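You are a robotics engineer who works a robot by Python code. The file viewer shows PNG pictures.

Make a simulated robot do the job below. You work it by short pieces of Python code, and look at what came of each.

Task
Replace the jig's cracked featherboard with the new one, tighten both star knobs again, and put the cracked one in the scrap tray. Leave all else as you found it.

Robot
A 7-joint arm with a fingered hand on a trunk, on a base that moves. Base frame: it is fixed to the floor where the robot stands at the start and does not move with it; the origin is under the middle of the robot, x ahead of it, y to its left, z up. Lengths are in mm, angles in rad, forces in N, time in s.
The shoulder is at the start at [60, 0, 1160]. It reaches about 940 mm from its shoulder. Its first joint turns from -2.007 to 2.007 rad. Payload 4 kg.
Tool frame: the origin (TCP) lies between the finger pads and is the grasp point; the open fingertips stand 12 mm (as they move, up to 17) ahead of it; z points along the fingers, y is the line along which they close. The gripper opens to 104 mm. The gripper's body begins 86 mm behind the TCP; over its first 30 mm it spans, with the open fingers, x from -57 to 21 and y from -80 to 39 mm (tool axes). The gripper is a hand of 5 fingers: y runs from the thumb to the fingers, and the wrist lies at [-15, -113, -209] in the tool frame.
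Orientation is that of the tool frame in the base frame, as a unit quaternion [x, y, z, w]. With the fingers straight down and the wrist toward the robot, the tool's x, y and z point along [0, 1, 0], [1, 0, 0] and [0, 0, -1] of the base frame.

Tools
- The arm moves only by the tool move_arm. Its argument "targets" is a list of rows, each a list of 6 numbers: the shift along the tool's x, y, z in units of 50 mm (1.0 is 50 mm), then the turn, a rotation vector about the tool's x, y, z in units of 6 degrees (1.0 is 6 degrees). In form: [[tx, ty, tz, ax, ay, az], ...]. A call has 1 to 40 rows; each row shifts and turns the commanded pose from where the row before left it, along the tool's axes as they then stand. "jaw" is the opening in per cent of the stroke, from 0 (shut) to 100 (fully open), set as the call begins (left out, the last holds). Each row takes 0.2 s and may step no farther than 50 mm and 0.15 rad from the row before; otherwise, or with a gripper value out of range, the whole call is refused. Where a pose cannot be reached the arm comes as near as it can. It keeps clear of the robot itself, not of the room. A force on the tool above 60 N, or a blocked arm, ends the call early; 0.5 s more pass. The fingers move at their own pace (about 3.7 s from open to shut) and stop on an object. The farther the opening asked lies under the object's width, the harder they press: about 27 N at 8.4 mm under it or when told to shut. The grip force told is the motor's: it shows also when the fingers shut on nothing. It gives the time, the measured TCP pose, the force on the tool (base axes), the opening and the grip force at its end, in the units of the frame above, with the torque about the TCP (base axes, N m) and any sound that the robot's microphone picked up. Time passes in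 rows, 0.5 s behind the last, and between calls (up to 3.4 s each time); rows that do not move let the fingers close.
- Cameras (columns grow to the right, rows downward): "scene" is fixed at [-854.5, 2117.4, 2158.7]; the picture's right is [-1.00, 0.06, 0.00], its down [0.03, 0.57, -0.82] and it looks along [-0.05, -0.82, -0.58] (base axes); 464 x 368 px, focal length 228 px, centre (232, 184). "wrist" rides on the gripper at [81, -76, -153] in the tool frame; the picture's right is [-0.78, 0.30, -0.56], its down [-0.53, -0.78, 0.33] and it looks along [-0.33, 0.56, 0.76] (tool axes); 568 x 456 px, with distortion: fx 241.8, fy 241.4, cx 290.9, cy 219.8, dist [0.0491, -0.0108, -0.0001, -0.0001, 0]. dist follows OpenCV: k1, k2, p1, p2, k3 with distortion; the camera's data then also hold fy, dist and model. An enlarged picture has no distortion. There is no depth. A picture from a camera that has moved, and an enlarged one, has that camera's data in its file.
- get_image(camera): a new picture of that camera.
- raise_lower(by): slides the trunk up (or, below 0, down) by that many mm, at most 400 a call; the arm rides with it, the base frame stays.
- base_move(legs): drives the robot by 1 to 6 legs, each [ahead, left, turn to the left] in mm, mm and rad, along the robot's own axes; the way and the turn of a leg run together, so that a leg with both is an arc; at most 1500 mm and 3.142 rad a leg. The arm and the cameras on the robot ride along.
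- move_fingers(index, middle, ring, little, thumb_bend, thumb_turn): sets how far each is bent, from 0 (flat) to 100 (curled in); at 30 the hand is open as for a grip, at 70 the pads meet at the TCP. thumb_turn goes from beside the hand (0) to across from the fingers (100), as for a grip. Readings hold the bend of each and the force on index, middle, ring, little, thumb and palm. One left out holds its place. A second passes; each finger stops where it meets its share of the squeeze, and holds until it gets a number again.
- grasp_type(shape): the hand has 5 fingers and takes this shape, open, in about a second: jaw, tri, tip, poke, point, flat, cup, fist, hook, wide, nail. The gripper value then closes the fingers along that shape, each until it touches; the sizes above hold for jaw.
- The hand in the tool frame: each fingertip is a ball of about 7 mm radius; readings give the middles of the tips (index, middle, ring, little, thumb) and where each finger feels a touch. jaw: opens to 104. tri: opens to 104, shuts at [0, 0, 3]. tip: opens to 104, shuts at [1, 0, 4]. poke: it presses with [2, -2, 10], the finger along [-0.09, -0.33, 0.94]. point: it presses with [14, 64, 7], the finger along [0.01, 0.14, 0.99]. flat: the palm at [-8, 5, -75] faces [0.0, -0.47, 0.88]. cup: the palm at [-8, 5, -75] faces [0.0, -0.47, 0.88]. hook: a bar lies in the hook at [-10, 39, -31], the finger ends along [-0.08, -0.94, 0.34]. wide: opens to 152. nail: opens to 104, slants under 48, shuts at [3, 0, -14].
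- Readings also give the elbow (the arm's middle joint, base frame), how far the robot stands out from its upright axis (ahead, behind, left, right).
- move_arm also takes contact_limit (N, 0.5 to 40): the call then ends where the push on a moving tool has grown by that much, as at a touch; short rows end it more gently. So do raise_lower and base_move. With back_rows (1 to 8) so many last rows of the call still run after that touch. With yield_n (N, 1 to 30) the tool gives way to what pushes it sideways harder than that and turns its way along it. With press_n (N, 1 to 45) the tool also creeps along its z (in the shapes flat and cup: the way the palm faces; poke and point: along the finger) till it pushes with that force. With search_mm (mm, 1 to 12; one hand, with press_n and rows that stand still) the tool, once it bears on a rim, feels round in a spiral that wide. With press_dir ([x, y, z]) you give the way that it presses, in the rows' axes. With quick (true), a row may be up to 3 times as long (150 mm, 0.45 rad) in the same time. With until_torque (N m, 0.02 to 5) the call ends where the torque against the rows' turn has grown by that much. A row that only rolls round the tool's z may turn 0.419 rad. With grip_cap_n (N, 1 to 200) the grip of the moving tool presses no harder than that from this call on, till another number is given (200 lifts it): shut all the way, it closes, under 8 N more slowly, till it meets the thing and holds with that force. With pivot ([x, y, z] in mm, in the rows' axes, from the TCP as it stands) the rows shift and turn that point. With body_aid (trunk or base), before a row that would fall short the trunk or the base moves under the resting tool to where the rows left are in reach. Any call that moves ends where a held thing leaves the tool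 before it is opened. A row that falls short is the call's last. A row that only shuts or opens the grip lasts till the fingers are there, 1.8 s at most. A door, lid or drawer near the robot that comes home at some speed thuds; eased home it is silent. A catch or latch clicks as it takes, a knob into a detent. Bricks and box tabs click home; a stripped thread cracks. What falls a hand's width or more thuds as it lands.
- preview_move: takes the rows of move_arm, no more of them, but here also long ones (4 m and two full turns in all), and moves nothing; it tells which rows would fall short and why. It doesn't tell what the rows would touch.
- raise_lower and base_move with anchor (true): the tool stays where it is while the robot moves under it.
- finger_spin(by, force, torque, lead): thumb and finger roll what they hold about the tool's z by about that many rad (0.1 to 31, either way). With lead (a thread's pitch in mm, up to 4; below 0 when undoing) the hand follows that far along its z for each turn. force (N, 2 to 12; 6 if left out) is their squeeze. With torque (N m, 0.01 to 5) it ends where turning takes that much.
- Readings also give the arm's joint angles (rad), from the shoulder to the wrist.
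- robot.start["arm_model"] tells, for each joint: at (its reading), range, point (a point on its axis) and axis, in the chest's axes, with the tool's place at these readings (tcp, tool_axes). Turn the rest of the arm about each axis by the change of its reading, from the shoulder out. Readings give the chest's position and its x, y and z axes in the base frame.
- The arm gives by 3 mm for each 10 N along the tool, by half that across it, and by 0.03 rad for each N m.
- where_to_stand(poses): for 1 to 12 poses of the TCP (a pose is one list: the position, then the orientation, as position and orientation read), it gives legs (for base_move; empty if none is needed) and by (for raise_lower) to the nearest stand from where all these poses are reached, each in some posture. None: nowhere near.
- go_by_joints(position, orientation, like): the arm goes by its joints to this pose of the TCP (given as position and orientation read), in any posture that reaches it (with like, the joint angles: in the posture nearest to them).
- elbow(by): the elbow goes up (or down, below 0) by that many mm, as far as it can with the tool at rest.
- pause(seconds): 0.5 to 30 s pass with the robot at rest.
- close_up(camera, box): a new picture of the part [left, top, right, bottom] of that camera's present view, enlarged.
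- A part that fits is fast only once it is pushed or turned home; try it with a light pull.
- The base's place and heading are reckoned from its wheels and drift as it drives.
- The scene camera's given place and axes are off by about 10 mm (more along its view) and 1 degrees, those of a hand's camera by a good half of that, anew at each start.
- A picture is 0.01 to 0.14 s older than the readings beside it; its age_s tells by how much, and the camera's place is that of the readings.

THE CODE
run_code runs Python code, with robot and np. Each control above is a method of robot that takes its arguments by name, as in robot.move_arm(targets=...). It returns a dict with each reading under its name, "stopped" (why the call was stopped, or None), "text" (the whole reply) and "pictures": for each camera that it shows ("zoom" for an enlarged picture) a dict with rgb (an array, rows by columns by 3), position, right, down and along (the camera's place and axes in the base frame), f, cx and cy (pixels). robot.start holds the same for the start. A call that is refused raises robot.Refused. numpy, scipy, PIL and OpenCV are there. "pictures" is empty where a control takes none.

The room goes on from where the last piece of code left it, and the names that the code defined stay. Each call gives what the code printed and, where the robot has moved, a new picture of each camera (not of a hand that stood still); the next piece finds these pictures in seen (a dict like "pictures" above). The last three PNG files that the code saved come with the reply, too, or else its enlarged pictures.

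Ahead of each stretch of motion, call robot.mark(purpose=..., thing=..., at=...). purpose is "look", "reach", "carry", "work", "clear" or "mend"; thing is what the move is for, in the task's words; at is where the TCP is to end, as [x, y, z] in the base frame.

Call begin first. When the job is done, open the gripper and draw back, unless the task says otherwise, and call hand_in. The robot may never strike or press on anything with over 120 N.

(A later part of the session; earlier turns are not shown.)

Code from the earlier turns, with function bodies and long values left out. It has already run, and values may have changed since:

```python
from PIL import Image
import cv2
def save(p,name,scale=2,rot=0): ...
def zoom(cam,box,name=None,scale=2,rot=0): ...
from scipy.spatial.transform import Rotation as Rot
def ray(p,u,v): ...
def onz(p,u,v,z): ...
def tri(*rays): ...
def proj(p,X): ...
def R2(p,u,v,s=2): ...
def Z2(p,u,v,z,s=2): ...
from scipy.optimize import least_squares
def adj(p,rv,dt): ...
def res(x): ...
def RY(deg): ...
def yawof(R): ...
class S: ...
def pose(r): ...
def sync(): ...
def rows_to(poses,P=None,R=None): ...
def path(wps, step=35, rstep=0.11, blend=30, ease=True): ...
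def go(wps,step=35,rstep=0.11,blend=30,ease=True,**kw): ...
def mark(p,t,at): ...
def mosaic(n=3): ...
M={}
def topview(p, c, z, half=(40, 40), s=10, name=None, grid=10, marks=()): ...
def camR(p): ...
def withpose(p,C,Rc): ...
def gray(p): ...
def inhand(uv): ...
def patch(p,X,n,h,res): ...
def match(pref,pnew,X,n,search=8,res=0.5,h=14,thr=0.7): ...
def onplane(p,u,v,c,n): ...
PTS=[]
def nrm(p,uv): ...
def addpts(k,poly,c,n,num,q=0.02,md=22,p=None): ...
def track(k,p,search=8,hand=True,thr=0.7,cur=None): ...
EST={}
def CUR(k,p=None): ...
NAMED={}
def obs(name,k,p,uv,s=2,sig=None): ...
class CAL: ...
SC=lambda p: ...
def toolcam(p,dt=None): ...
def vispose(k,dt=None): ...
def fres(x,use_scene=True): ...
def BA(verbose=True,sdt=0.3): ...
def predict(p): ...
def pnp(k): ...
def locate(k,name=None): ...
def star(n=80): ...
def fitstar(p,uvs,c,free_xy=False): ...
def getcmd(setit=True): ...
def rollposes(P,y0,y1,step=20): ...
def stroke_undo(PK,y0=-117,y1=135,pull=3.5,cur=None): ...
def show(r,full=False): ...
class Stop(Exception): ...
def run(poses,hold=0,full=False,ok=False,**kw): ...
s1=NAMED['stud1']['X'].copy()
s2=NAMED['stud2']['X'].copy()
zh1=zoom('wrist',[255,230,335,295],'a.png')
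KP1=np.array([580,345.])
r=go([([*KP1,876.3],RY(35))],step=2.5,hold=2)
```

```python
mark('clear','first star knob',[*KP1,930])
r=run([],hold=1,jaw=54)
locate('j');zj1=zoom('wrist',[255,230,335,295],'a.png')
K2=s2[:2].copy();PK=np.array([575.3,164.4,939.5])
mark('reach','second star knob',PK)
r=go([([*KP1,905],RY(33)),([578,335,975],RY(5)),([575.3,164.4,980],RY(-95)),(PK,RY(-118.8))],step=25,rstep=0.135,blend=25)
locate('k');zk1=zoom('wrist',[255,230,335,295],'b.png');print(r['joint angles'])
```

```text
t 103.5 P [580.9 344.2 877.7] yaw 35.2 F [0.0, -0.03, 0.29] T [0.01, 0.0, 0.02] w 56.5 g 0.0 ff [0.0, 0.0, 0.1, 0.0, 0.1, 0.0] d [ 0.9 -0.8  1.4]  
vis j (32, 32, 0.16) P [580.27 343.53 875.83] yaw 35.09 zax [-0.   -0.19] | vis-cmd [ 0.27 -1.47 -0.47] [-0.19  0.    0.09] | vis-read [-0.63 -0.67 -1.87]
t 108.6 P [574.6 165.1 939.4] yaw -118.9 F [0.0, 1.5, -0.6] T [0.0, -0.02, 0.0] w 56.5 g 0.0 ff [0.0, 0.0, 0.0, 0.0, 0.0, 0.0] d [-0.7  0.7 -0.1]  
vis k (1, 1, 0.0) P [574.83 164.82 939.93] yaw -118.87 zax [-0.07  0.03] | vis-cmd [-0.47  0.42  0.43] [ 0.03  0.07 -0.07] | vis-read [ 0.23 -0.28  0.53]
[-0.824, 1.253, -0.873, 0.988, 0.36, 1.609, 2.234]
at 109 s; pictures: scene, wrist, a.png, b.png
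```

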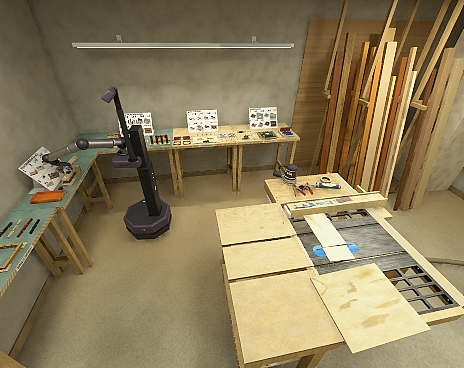

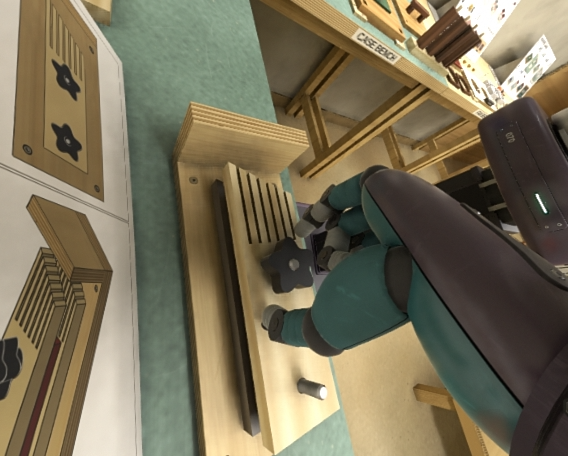

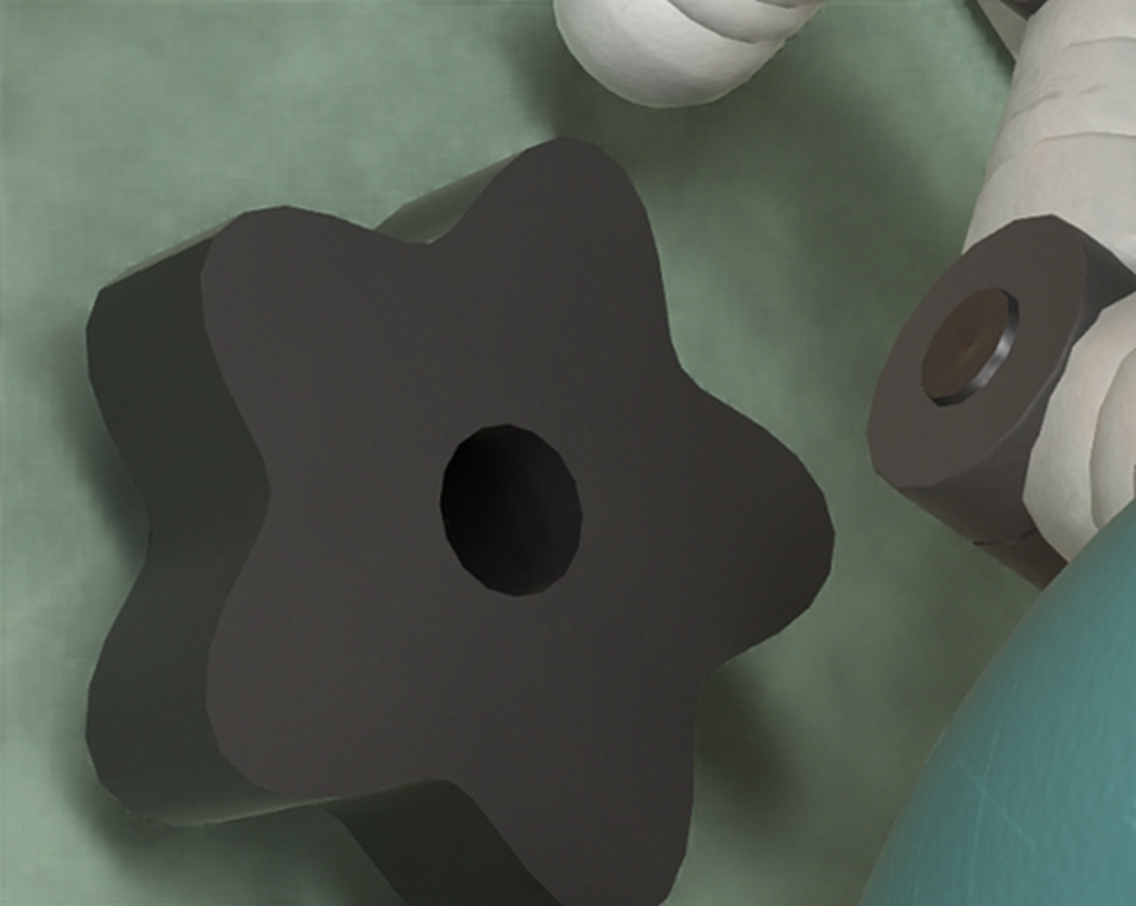

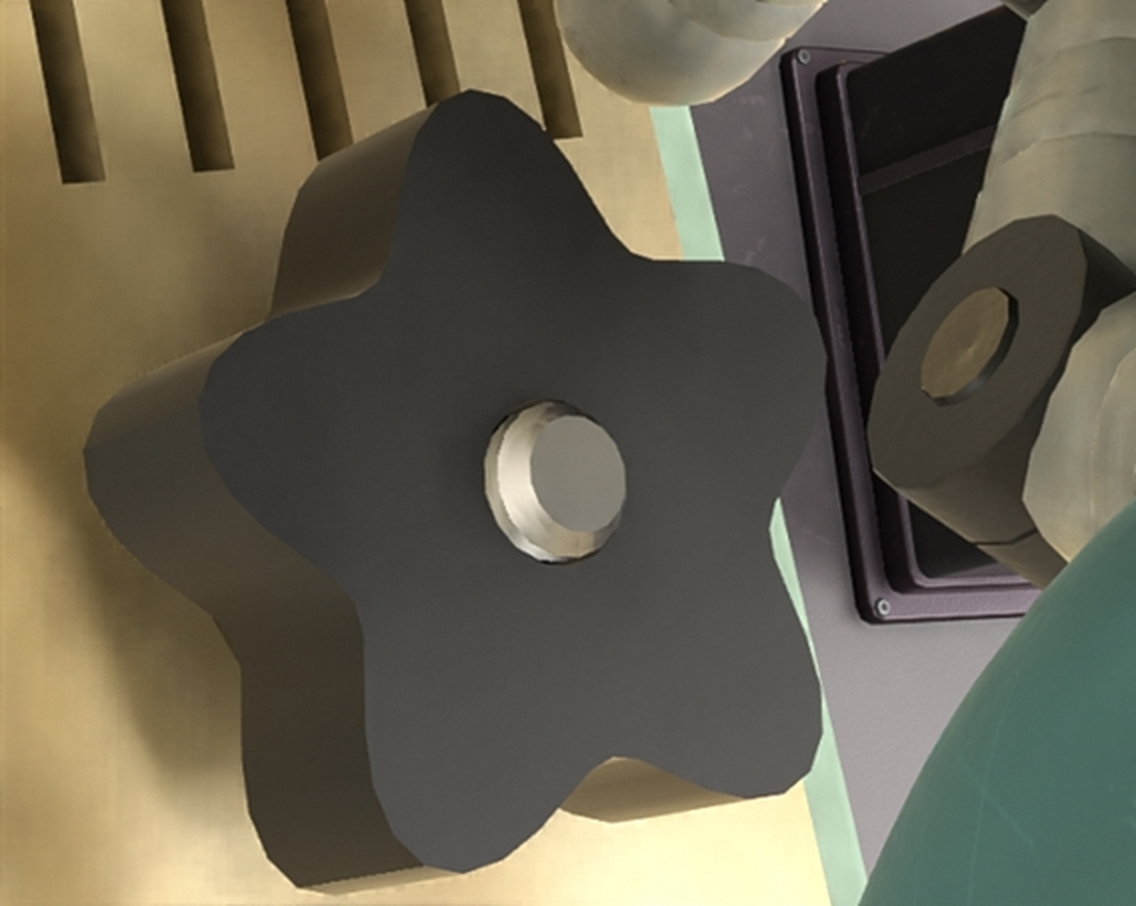

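```python
save(M['k'],'a.png',1)
zk2=zoom('wrist',[0,0,140,215]);save(zk2,'c.png',2)
zk3=zoom('wrist',[285,365,345,413])
mark('work','second star knob',PK)
r=run([],hold=1,jaw=0,grip_cap_n=20);print(r['touch'])
r=run([(PK,RY(-118.8+a)) for a in(2,5,8)]);print(r['touch'],r['text'].splitlines()[-1])
zk4=zoom('wrist',[255,230,335,295],'b.png')
```

```text
t 110.7 P [574.8 165.6 940.2] yaw -119.0 F [-0.3, 0.51, 0.06] T [-0.05, 0.03, -0.05] w 30.6 g 20.4 ff [17.7, 0.0, 0.0, 0.1, 17.3, 0.0] d [-0.5  1.2  0.7]  
[[3.5, 16.2, 4.2], None, None, None, [-2.0, -20.4, 3.2]]
t 112.0 P [573.3 165.8 940.2] yaw -110.7 F [-3.8, 3.5, 0.9] T [0.03, 0.04, -0.03] w 30.1 g 19.9 ff [18.5, 0.0, 0.0, 0.0, 17.7, 0.1] d [-2.   1.4  0.7]  
[[4.1, 15.9, 3.2], None, None, None, [0.1, -19.9, 3.0]] chest axes: [[1.0, 0.0001, -0.0014], [-0.0001, 1.0, -0.0023], [0.0014, 0.0023, 1.0]]
at 112 s; pictures: scene, wrist, a.png, c.png, b.png
```

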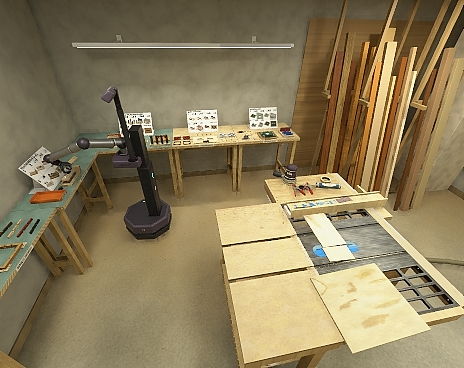

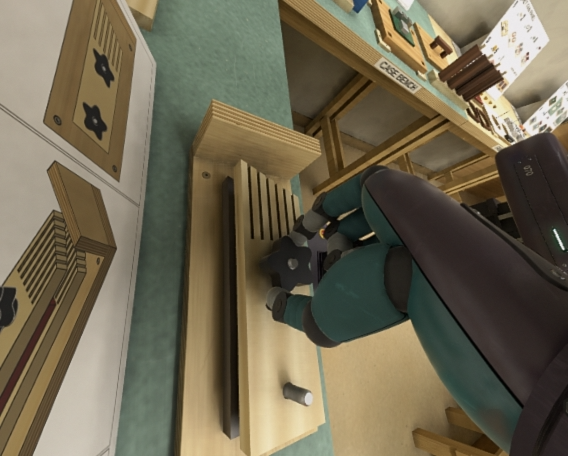

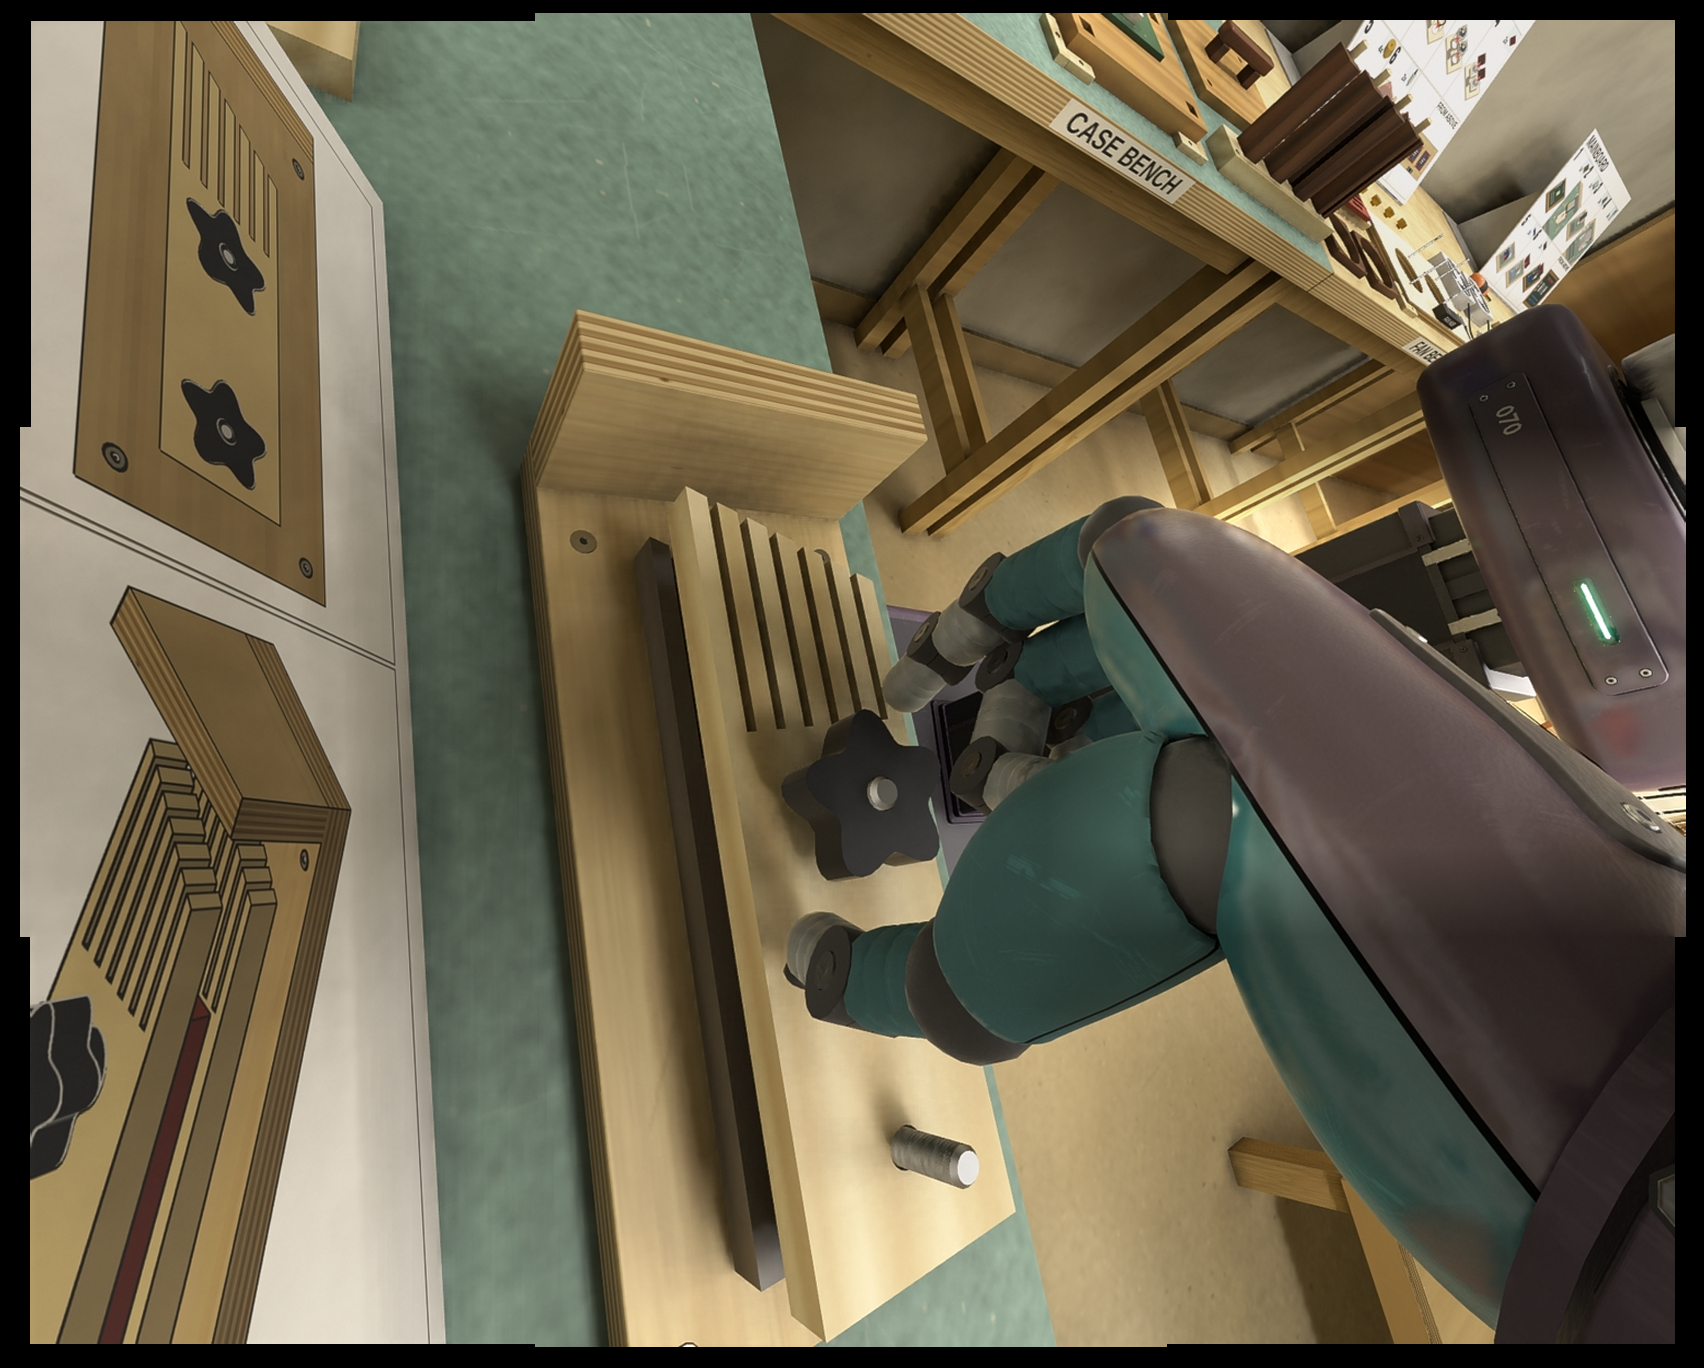

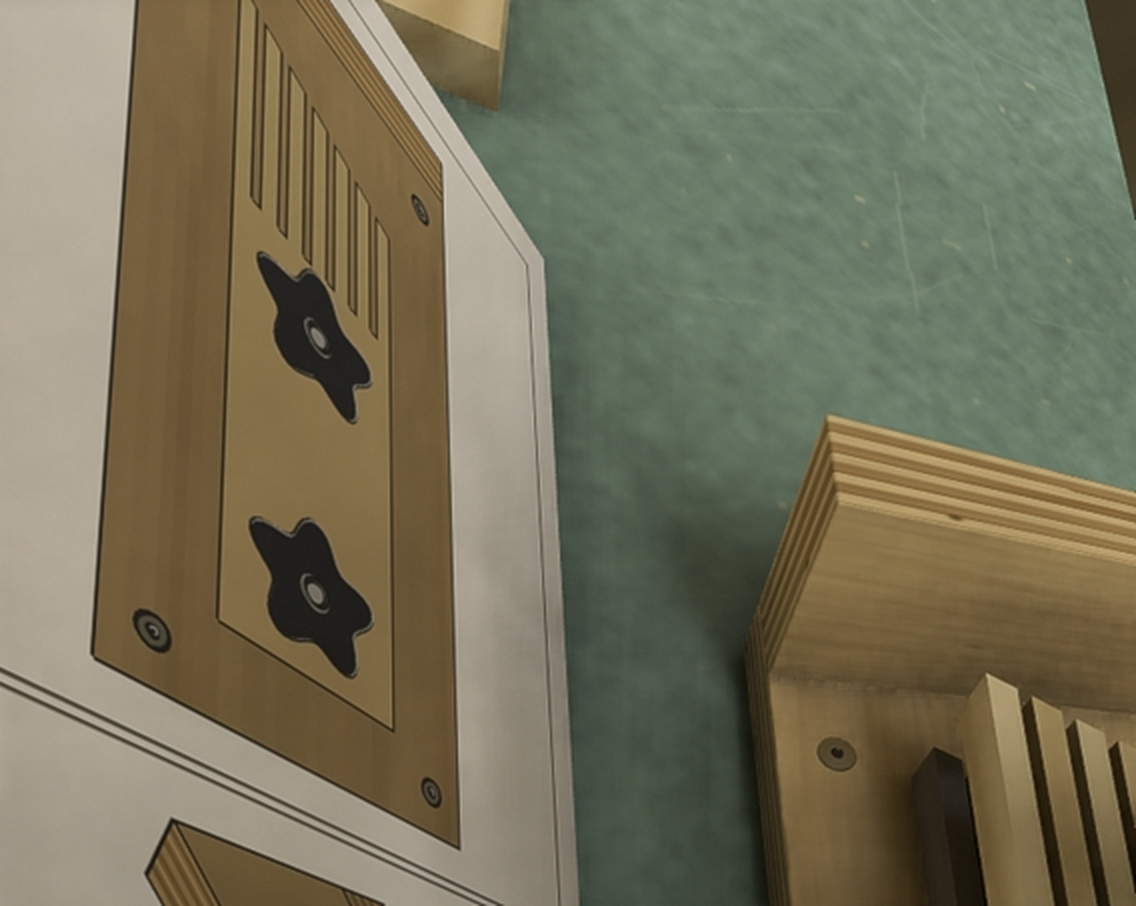

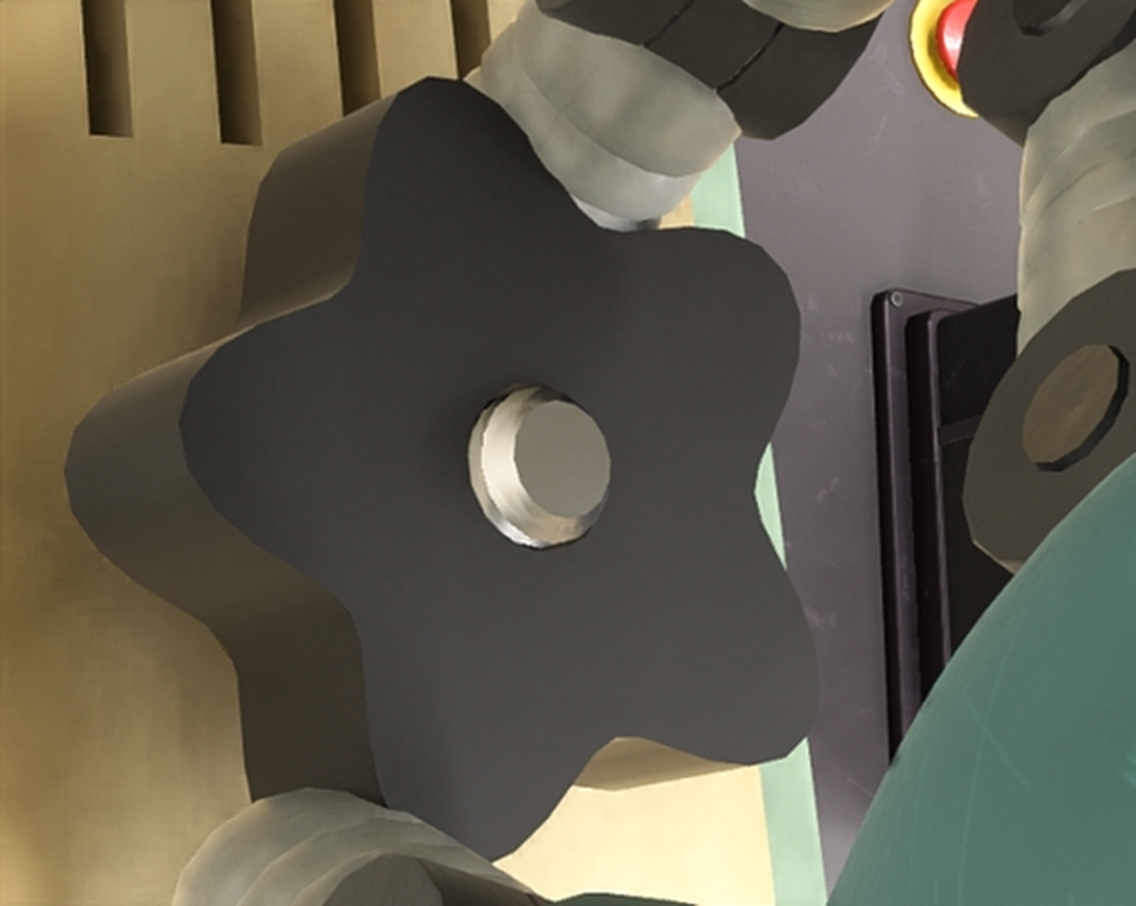

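```python
from scipy.ndimage import map_coordinates
def logimg(p):
    g=np.log(cv2.GaussianBlur(p['rgb'].astype(np.float32),(0,0),1.0)+12)
    return np.sqrt((cv2.Sobel(g,cv2.CV_32F,1,0)**2).sum(2)),cv2.Sobel(g,cv2.CV_32F,1,0)/8,cv2.Sobel(g,cv2.CV_32F,0,1)/8
def edgeresp(G,uv,nn):
    m=uv.astype(np.float32).reshape(-1,uv.shape[-2],2)
    gx=cv2.remap(G[1],m[...,0],m[...,1],cv2.INTER_LINEAR).reshape(*uv.shape[:-1],3);gy=cv2.remap(G[2],m[...,0],m[...,1],cv2.INTER_LINEAR).reshape(*uv.shape[:-1],3)
    return np.linalg.norm(gx*nn[...,0:1]+gy*nn[...,1:2],axis=-1)
def normals(uv):
    t=np.roll(uv,-1,0)-np.roll(uv,1,0);t/=np.linalg.norm(t,axis=1,keepdims=True);return np.stack([t[:,1],-t[:,0]],1)
th_=np.arange(120)*2*np.pi/120;rr_=17.5+3.5*np.cos(5*th_)
STAR=np.stack([rr_*np.cos(th_),rr_*np.sin(th_),0*th_],1)
def circ(r,n=36): a=np.arange(n)*2*np.pi/n;return np.stack([r*np.cos(a),r*np.sin(a),0*a],1)
def snap(G,uv,nn,w):
    s=np.arange(-w,w+0.01,0.25);q=uv[:,None]+s[None,:,None]*nn[:,None]
    e=edgeresp(G,q,np.broadcast_to(nn[:,None],q.shape));j=e.argmax(1);i=np.arange(len(uv))
    return q[i,j],(e[i,j]>0.012)&(j>0)&(j<len(s)-1)
def fitknob(p,c,rng=3,free='xya',name=None,ang=None):
    G=logimg(p);best=(-1,)
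    for a in (np.arange(0,72,3) if ang is None else [ang]):
        X=Rot.from_euler('z',a,degrees=True).apply(STAR)+c;uv0=proj(p,X);nn=normals(uv0)
        ex=proj(p,X+[1,0,0])-uv0;ey=proj(p,X+[0,1,0])-uv0
        g=np.arange(-rng,rng+.01,0.4);D=np.array([(x,y) for x in g for y in g])
        uv=uv0+D[:,0,None,None]*ex+D[:,1,None,None]*ey
        sc=np.sqrt(np.minimum(edgeresp(G,uv,np.broadcast_to(nn,uv.shape)),0.3)).mean(1);j=sc.argmax()
        if sc[j]>best[0]: best=(sc[j],a,*D[j])
    x=np.array([c[0]+best[2],c[1]+best[3],c[2],best[1],0,0.]);idx=['xyzauv'.index(k) for k in free]
    mod=lambda x,Q=STAR:(Rot.from_rotvec(np.radians([x[4],x[5],0]))*Rot.from_euler('z',x[3],degrees=True)).apply(Q)+x[:3]
    for w in (5,3,2,2):
        uv=proj(p,mod(x));nn=normals(uv);q,ok=snap(G,uv,nn,w)
        def f(y):
            z=x.copy();z[idx]=y;return ((proj(p,mod(z))-q)*nn).sum(1)[ok]
        s=least_squares(f,x[idx],loss='cauchy',f_scale=0.6);x[idx]=s.x
    if name:
        im=cv2.resize((255*(p['rgb']/255.)**0.55).astype(np.uint8),None,fx=2,fy=2,interpolation=cv2.INTER_CUBIC)
        for Q,col in((STAR,(255,0,0)),(STAR-[0,0,11],(0,255,0)),(circ(4.3),(255,0,0))):
            for u in proj(p,mod(x,Q)): cv2.circle(im,tuple(np.round(u*2+0.5).astype(int)),1,col,-1)
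        Image.fromarray(im).save(name)
    print('knob',x,'score %.2f n %d med %.2f'%(best[0],ok.sum(),np.median(np.abs(s.fun))))
    return x
KN1=fitknob(CUR('j',zj1),np.array([580,345,878.]),5,'xya','a.png')
fitknob(CUR('j',zj1),np.array([580,345,878.]),5,'xyzauv')
fitknob(CUR('k',zk1),np.array([*K2,941.4]),3,'xya')
r=run(rollposes(PK,-110.8,135,18),grip_cap_n=12)
PK=PK+[0,0,0.875]
run([(PK,RY(135))],jaw=54)
run(rollposes(PK,135,-117,20))
z=zoom('wrist',[255,230,335,295]);fitknob(withpose(z,*predict(z)),np.array([*K2,942.3]),3,'xya','b.png')
```

```text
knob [577.25 344.49 878.    41.15   0.     0.  ] score 0.28 n 106 med 0.50
knob [576.45 344.59 879.12  41.43   0.44   0.35] score 0.28 n 110 med 0.37
knob [574.62 163.83 941.4   60.64   0.     0.  ] score 0.37 n 117 med 0.46
t 116.1 P [575.6 163.3 940.7] yaw 134.8 F [2.2, -1.2, 2.0] T [-0.02, 0.0, -0.03] w 29.6 g 12.1 ff [11.6, 0.0, 0.0, 0.0, 12.3, 0.0] d [ 0.3 -1.1  1.2]  
t 117.8 P [574.3 164.7 941.2] yaw 134.9 F [0.6, 1.0, -0.9] T [0.01, -0.02, 0.04] w 57.5 g 0.1 ff [0.1, 0.0, 0.1, 0.1, 0.0, 0.0] d [-1.    0.3   0.83]  
t 121.8 P [574.8 164.8 940.6] yaw -117.1 F [-0.3, -0.7, 0.3] T [-0.01, -0.01, -0.03] w 57.6 g 0.0 ff [0.1, 0.1, 0.1, 0.0, 0.1, 0.0] d [-0.5   0.4   0.23]  
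knob [575.53 165.76 942.3   25.93   0.     0.  ] score 0.31 n 113 med 0.26
at 122 s; pictures: scene, wrist, a.png, b.png
```

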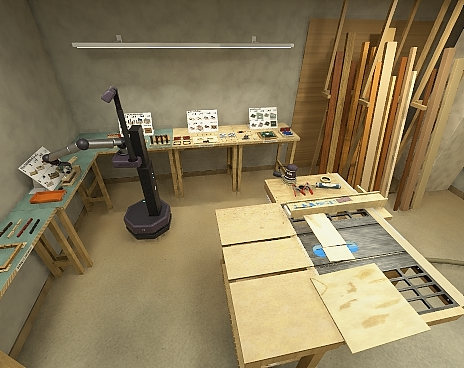

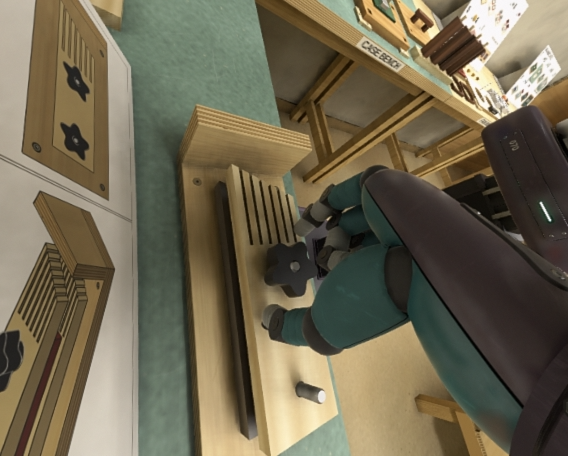

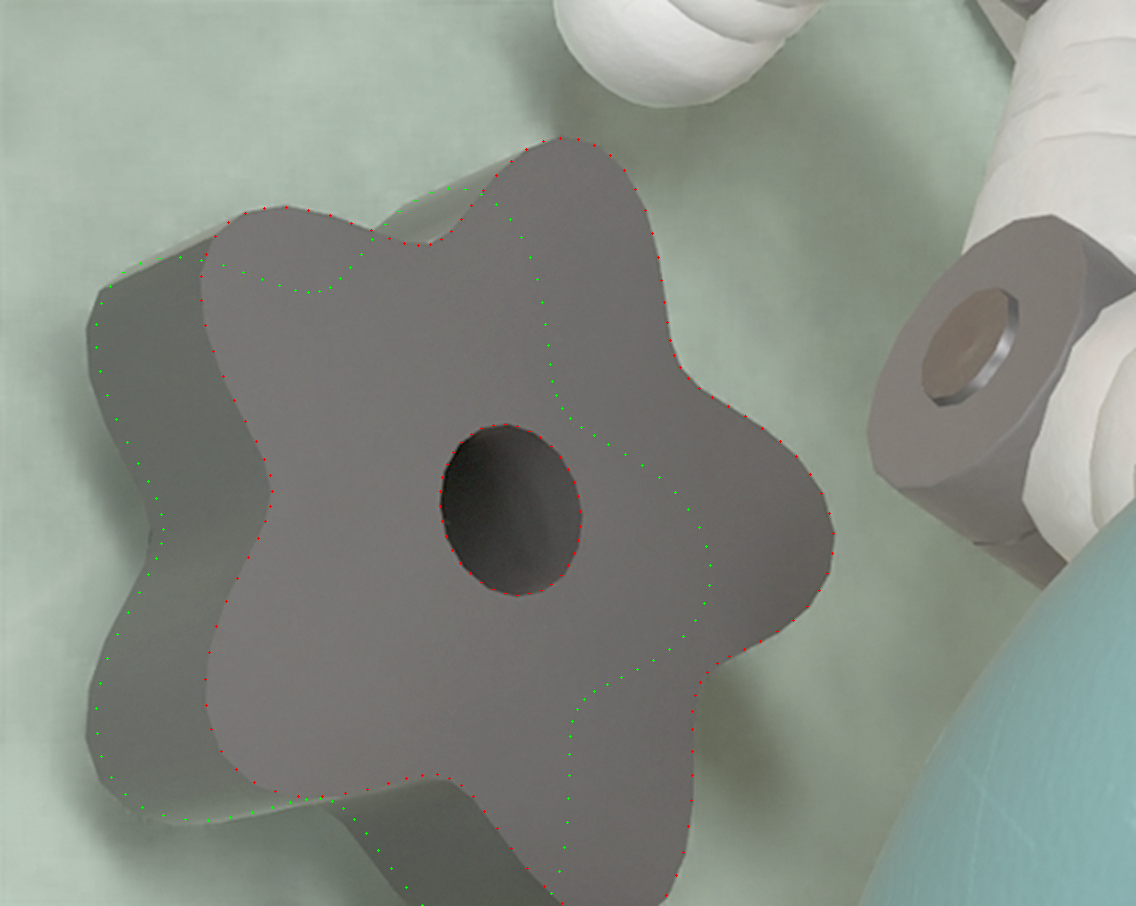

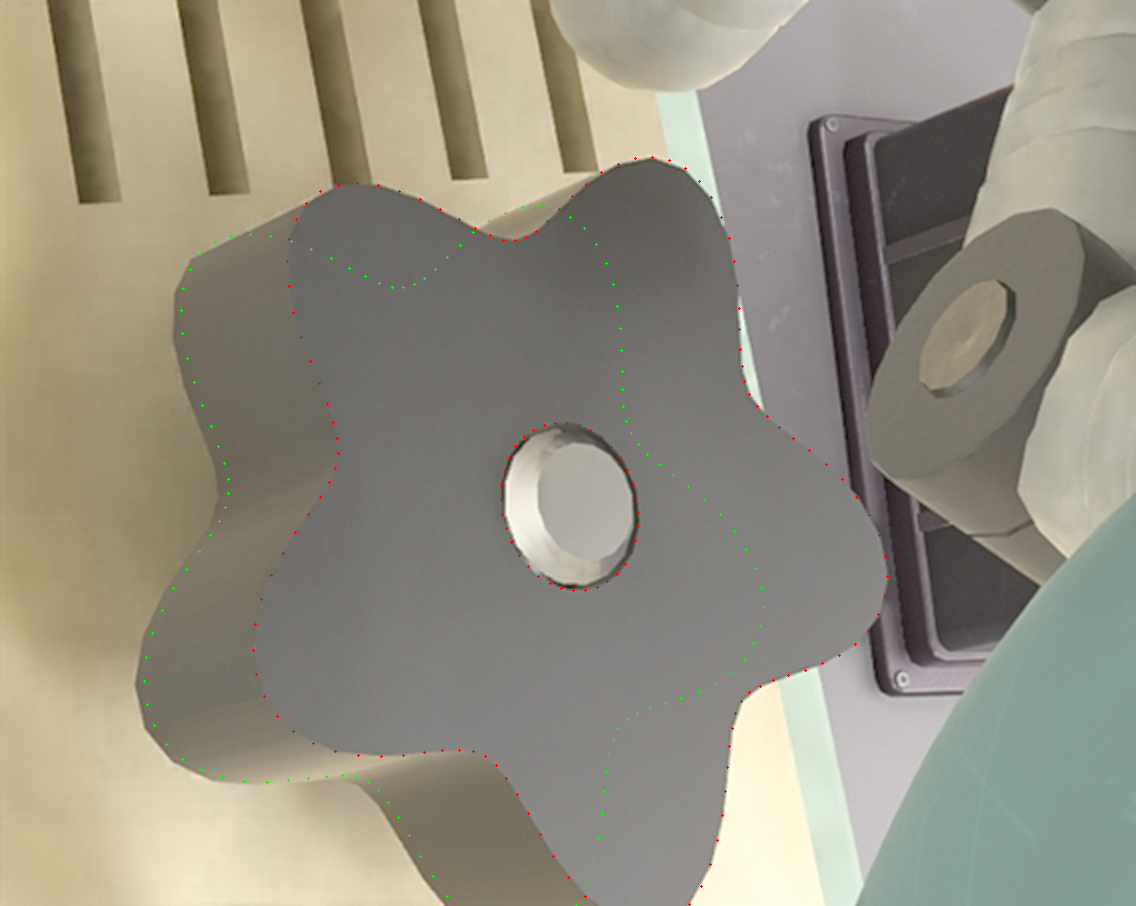

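```python
def knobnow(c,name=None,free='xya',rng=3.5):
    z=zoom('wrist',[255,230,335,295]);S.z=z;return fitknob(withpose(z,*predict(z)),np.array(c,float),rng,free,name)
def near(a,target,m=36): return a+m*np.round((target-a)/m)
tot=253.3;ang=25.93;y0=-117
for i in range(6):
    r=run([],hold=1,jaw=0,grip_cap_n=12)
    y1=138;exp=tot+y1-y0
    pull=exp>1400
    r=run(rollposes(PK,y0,y1,18)+([(PK+[0,0,4.5],RY(y1))] if pull else []));print(r['touch'],exp)
    if pull and r['ft_force'][2]>-3: break
    PK=PK+[0,0,(y1-y0)/360*1.25]
    run([(PK,RY(y1))],jaw=54)
    x=knobnow([*K2,941.4+exp/360*1.25]);d=near(x[3]-ang,y1-y0,72);tot+=d;ang=x[3];print('turned',d,'total',tot)
    y0=near(ang,-117)
    run(rollposes(PK,y1,y0,20))
locate('h');knobnow([*K2,S.P[2]],'a.png','xyzauv')
```

```text
t 124.1 P [574.7 164.8 940.5] yaw -117.1 F [-0.13, -0.22, 0.19] T [-0.01, 0.01, -0.02] w 30.7 g 6.8 ff [6.3, 0.0, 0.0, 0.1, 5.8, 0.0] d [-0.6   0.4   0.12]  
t 128.5 P [574.8 163.7 941.3] yaw 138.3 F [-4.7, -2.0, 2.3] T [-0.04, 0.01, -0.02] w 30.4 g 12.3 ff [11.9, 0.0, 0.0, 0.1, 12.3, 0.0] d [-0.5  -0.7   0.92]  
[[0.6, 19.9, 3.6], None, None, None, [0.6, -14.7, 3.2]] 508.3
t 130.5 P [574.3 164.3 941.9] yaw 138.2 F [-0.2, -0.3, 0.0] T [0.01, -0.04, -0.02] w 57.2 g 0.0 ff [0.0, 0.0, 0.0, 0.1, 0.0, 0.1] d [-1.   -0.1   0.64]  
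knob [575.66 164.63 943.16  59.5    0.     0.  ] score 0.43 n 115 med 0.49
turned 249.57062240345454 total 502.87062240345455
t 134.5 P [576.3 163.7 943. ] yaw -120.4 F [0.5, 0.7, 0.3] T [-0.02, -0.02, 0.02] w 57.1 g 0.0 ff [0.1, 0.0, 0.2, 0.1, 0.0, 0.1] d [ 1.   -0.7   1.74]  
t 136.4 P [574.4 164.9 941.7] yaw -120.3 F [0.38, 0.2, 0.12] T [0.0, 0.0, -0.02] w 29.1 g 12.2 ff [11.2, 0.0, 0.0, 0.0, 12.0, 0.0] d [-0.9   0.5   0.44]  
t 140.7 P [576.7 164.7 941.7] yaw 137.9 F [0.1, -0.7, 0.5] T [0.02, -0.01, -0.06] w 30.0 g 12.0 ff [12.6, 0.0, 0.0, 0.0, 10.9, 0.1] d [1.4  0.3  0.44]  
[[1.0, 14.9, 3.8], None, None, None, [2.1, -19.7, 2.9]] 761.37
t 142.2 P [576.9 163.5 941.6] yaw 137.8 F [-0.3, -0.4, -0.6] T [-0.04, -0.04, 0.03] w 57.5 g 0.0 ff [0.0, 0.0, 0.0, 0.0, 0.0, 0.0] d [ 1.6  -0.9  -0.56]  
knob [575.56 164.93 944.04  26.9    0.     0.  ] score 0.41 n 112 med 0.53
turned 255.40294723985102 total 758.2735696433056
t 146.0 P [576.6 164.1 943.8] yaw -116.9 F [0.0, -0.1, -0.2] T [0.0, -0.02, -0.02] w 57.7 g 0.1 ff [0.0, 0.1, 0.1, 0.0, 0.0, 0.0] d [ 1.3  -0.3   1.64]  
t 148.3 P [576.5 164.  943.4] yaw -116.8 F [-0.37, -0.72, 0.14] T [-0.01, -0.02, 0.05] w 32.0 g 9.6 ff [9.2, 0.0, 0.0, 0.0, 8.0, 0.0] d [ 1.2  -0.4   1.24]  
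t 152.7 P [574.8 164.1 944.3] yaw 138.0 F [-3.8, -2.5, -0.7] T [0.0, -0.03, -0.02] w 30.3 g 11.6 ff [11.4, 0.0, 0.0, 0.0, 11.7, 0.0] d [-0.5  -0.3   2.14]  
[[-0.6, 19.5, 4.5], None, None, None, [-0.8, -14.7, 3.4]] 1013.37
t 154.6 P [575.8 162.8 942.6] yaw 138.0 F [0.0, -0.9, -1.2] T [0.04, 0.0, 0.02] w 58.2 g 0.1 ff [0.0, 0.0, 0.1, 0.0, 0.0, 0.0] d [ 0.5  -1.6  -0.44]  
knob [574.48 164.19 944.92  59.54   0.     0.  ] score 0.42 n 99 med 0.71
turned 248.6387776189897 total 1006.9123472622953
t 158.7 P [576.  162.8 942.5] yaw -120.5 F [0.8, 0.3, 0.2] T [-0.04, 0.03, 0.0] w 58.2 g 0.0 ff [0.0, 0.1, 0.0, 0.0, 0.0, 0.0] d [ 0.7  -1.6  -0.54]  
t 160.6 P [576.  163.2 942.3] yaw -120.5 F [-0.09, 0.15, -0.06] T [0.01, -0.04, -0.04] w 30.2 g 5.2 ff [4.7, 0.0, 0.0, 0.1, 5.2, 0.0] d [ 0.7  -1.2  -0.74]  
t 165.0 P [575.3 164.  942.5] yaw 137.8 F [-1.6, -0.6, 0.2] T [0.01, 0.01, 0.0] w 29.8 g 9.7 ff [11.2, 0.1, 0.0, 0.0, 9.4, 0.1] d [ 0.   -0.4  -0.54]  
[[0.8, 14.9, 4.1], None, None, None, [-0.1, -20.4, 3.3]] 1265.3700000000001
t 166.7 P [575.3 164.3 943.7] yaw 137.6 F [0.9, -0.4, 0.3] T [-0.01, 0.01, -0.02] w 57.9 g 0.0 ff [0.0, 0.1, 0.1, 0.1, 0.1, 0.0] d [ 0.   -0.1  -0.24]  
knob [575.39 164.34 945.79  30.58   0.     0.  ] score 0.42 n 120 med 0.50
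turned 259.0362503732769 total 1265.9485976355722
t 170.7 P [575.1 164.5 943.9] yaw -113.5 F [-0.8, -0.8, -0.2] T [0.01, 0.02, -0.01] w 57.9 g 0.0 ff [0.0, 0.0, 0.0, 0.0, 0.0, 0.0] d [-0.2   0.1  -0.04]  
t 173.0 P [575.  163.8 943.3] yaw -113.4 F [-0.14, -0.48, 0.06] T [-0.03, 0.04, -0.02] w 30.8 g 10.1 ff [9.1, 0.0, 0.1, 0.0, 7.6, 0.0] d [-0.3  -0.6  -0.64]  
t 177.3 P [575.8 164.4 948.7] yaw 137.9 F [-3.9, -1.6, -1.6] T [-0.03, -0.02, -0.01] w 30.4 g 11.9 ff [12.4, 0.0, 0.0, 0.1, 12.1, 0.0] d [0.5  0.   0.26]  
[[-1.2, 20.0, 4.1], None, None, None, [0.5, -16.2, 3.5]] 1517.3700000000001
vis h (19, 19, 0.09) P [565.88 242.97 973.37] yaw 134.93 zax [-0.31  0.13] | vis-cmd [-9.42 78.57 24.93] [ 0.12  0.31 -3.07] | vis-read [-9.92 78.57 24.67]
knob [575.61 164.89 948.64  61.24  -0.52   0.48] score 0.35 n 105 med 0.28
at 177 s; pictures: scene, wrist, a.png
```

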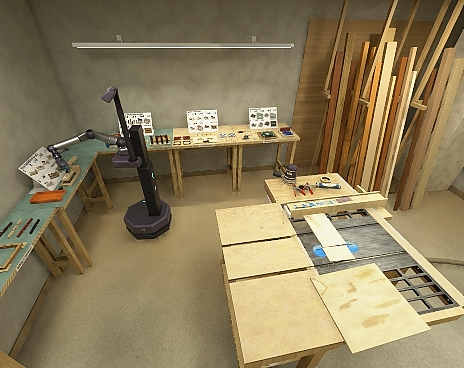

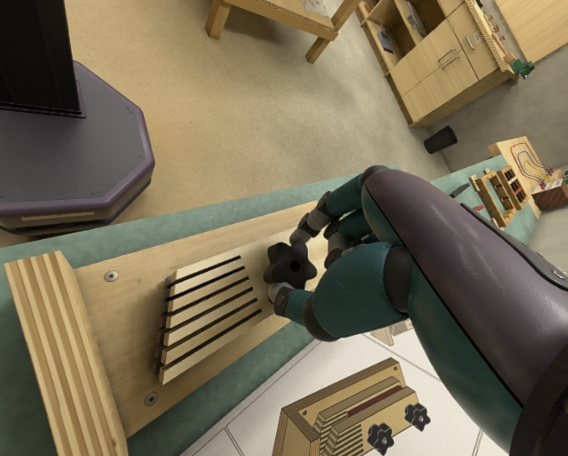

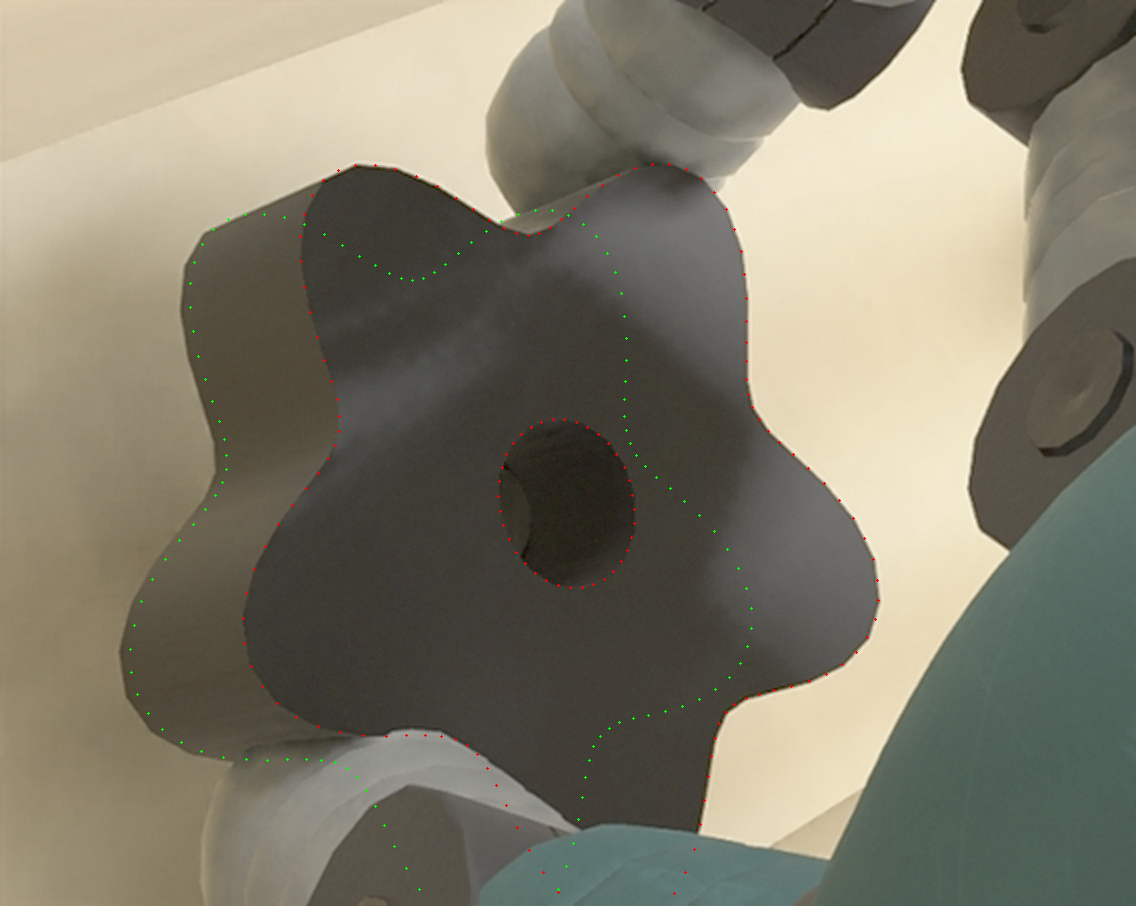

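```python
def forget(k):
    for t in PTS: t['obs'].pop(k,None)
    M.pop(k,None);EST.pop(k,None)
def locate(k,name=None):
    forget(k)
    p=M[k]=mosaic();gray(p);EST[k]=predict(p)
    n=track(k,CUR(k));q=pnp(k) if sum(1 for t in PTS if k in t['obs'] and len(t['obs'])>2)>=5 else ('FEW',n);P,R=vispose(k);S.V=(P,R)
    print('vis',k,q,'P',P,'yaw %.2f'%yawof(R),'zax',R.apply([0,0,1])[:2]*57.3,'| vis-cmd',P-S.P,np.degrees((R*S.R.inv()).as_rotvec()),'| vis-read',P-S.last['position'])
    if name: save(p,name,1)
    return P,R
forget('h')
KP2=np.array([515,336.])
mark('carry','second star knob',[*KP2,876])
r=go([(S.P+[0.4,0,24],S.R)],step=7)
locate('l','b.png');knobnow([*K2,S.P[2]+2],'a.png','xyzauv')
```

```text
t 179.2 P [575.1 164.1 972.3] yaw 137.8 F [-0.3, -0.3, -0.4] T [0.01, 0.02, 0.01] w 29.9 g 5.1 ff [4.5, 0.0, 0.0, 0.1, 6.4, 0.1] d [-0.6  -0.3  -0.14]  
vis l ('FEW', 1) P [576.03 162.82 971.36] yaw 137.56 zax [0.1  0.13] | vis-cmd [ 0.33 -1.58 -1.08] [ 0.13 -0.1  -0.44] | vis-read [ 0.93 -1.28 -0.94]
knob [578.07 164.12 973.48  65.13  -1.01   0.41] score 0.32 n 102 med 0.33
at 179 s; pictures: scene, wrist, b.png, a.png
```

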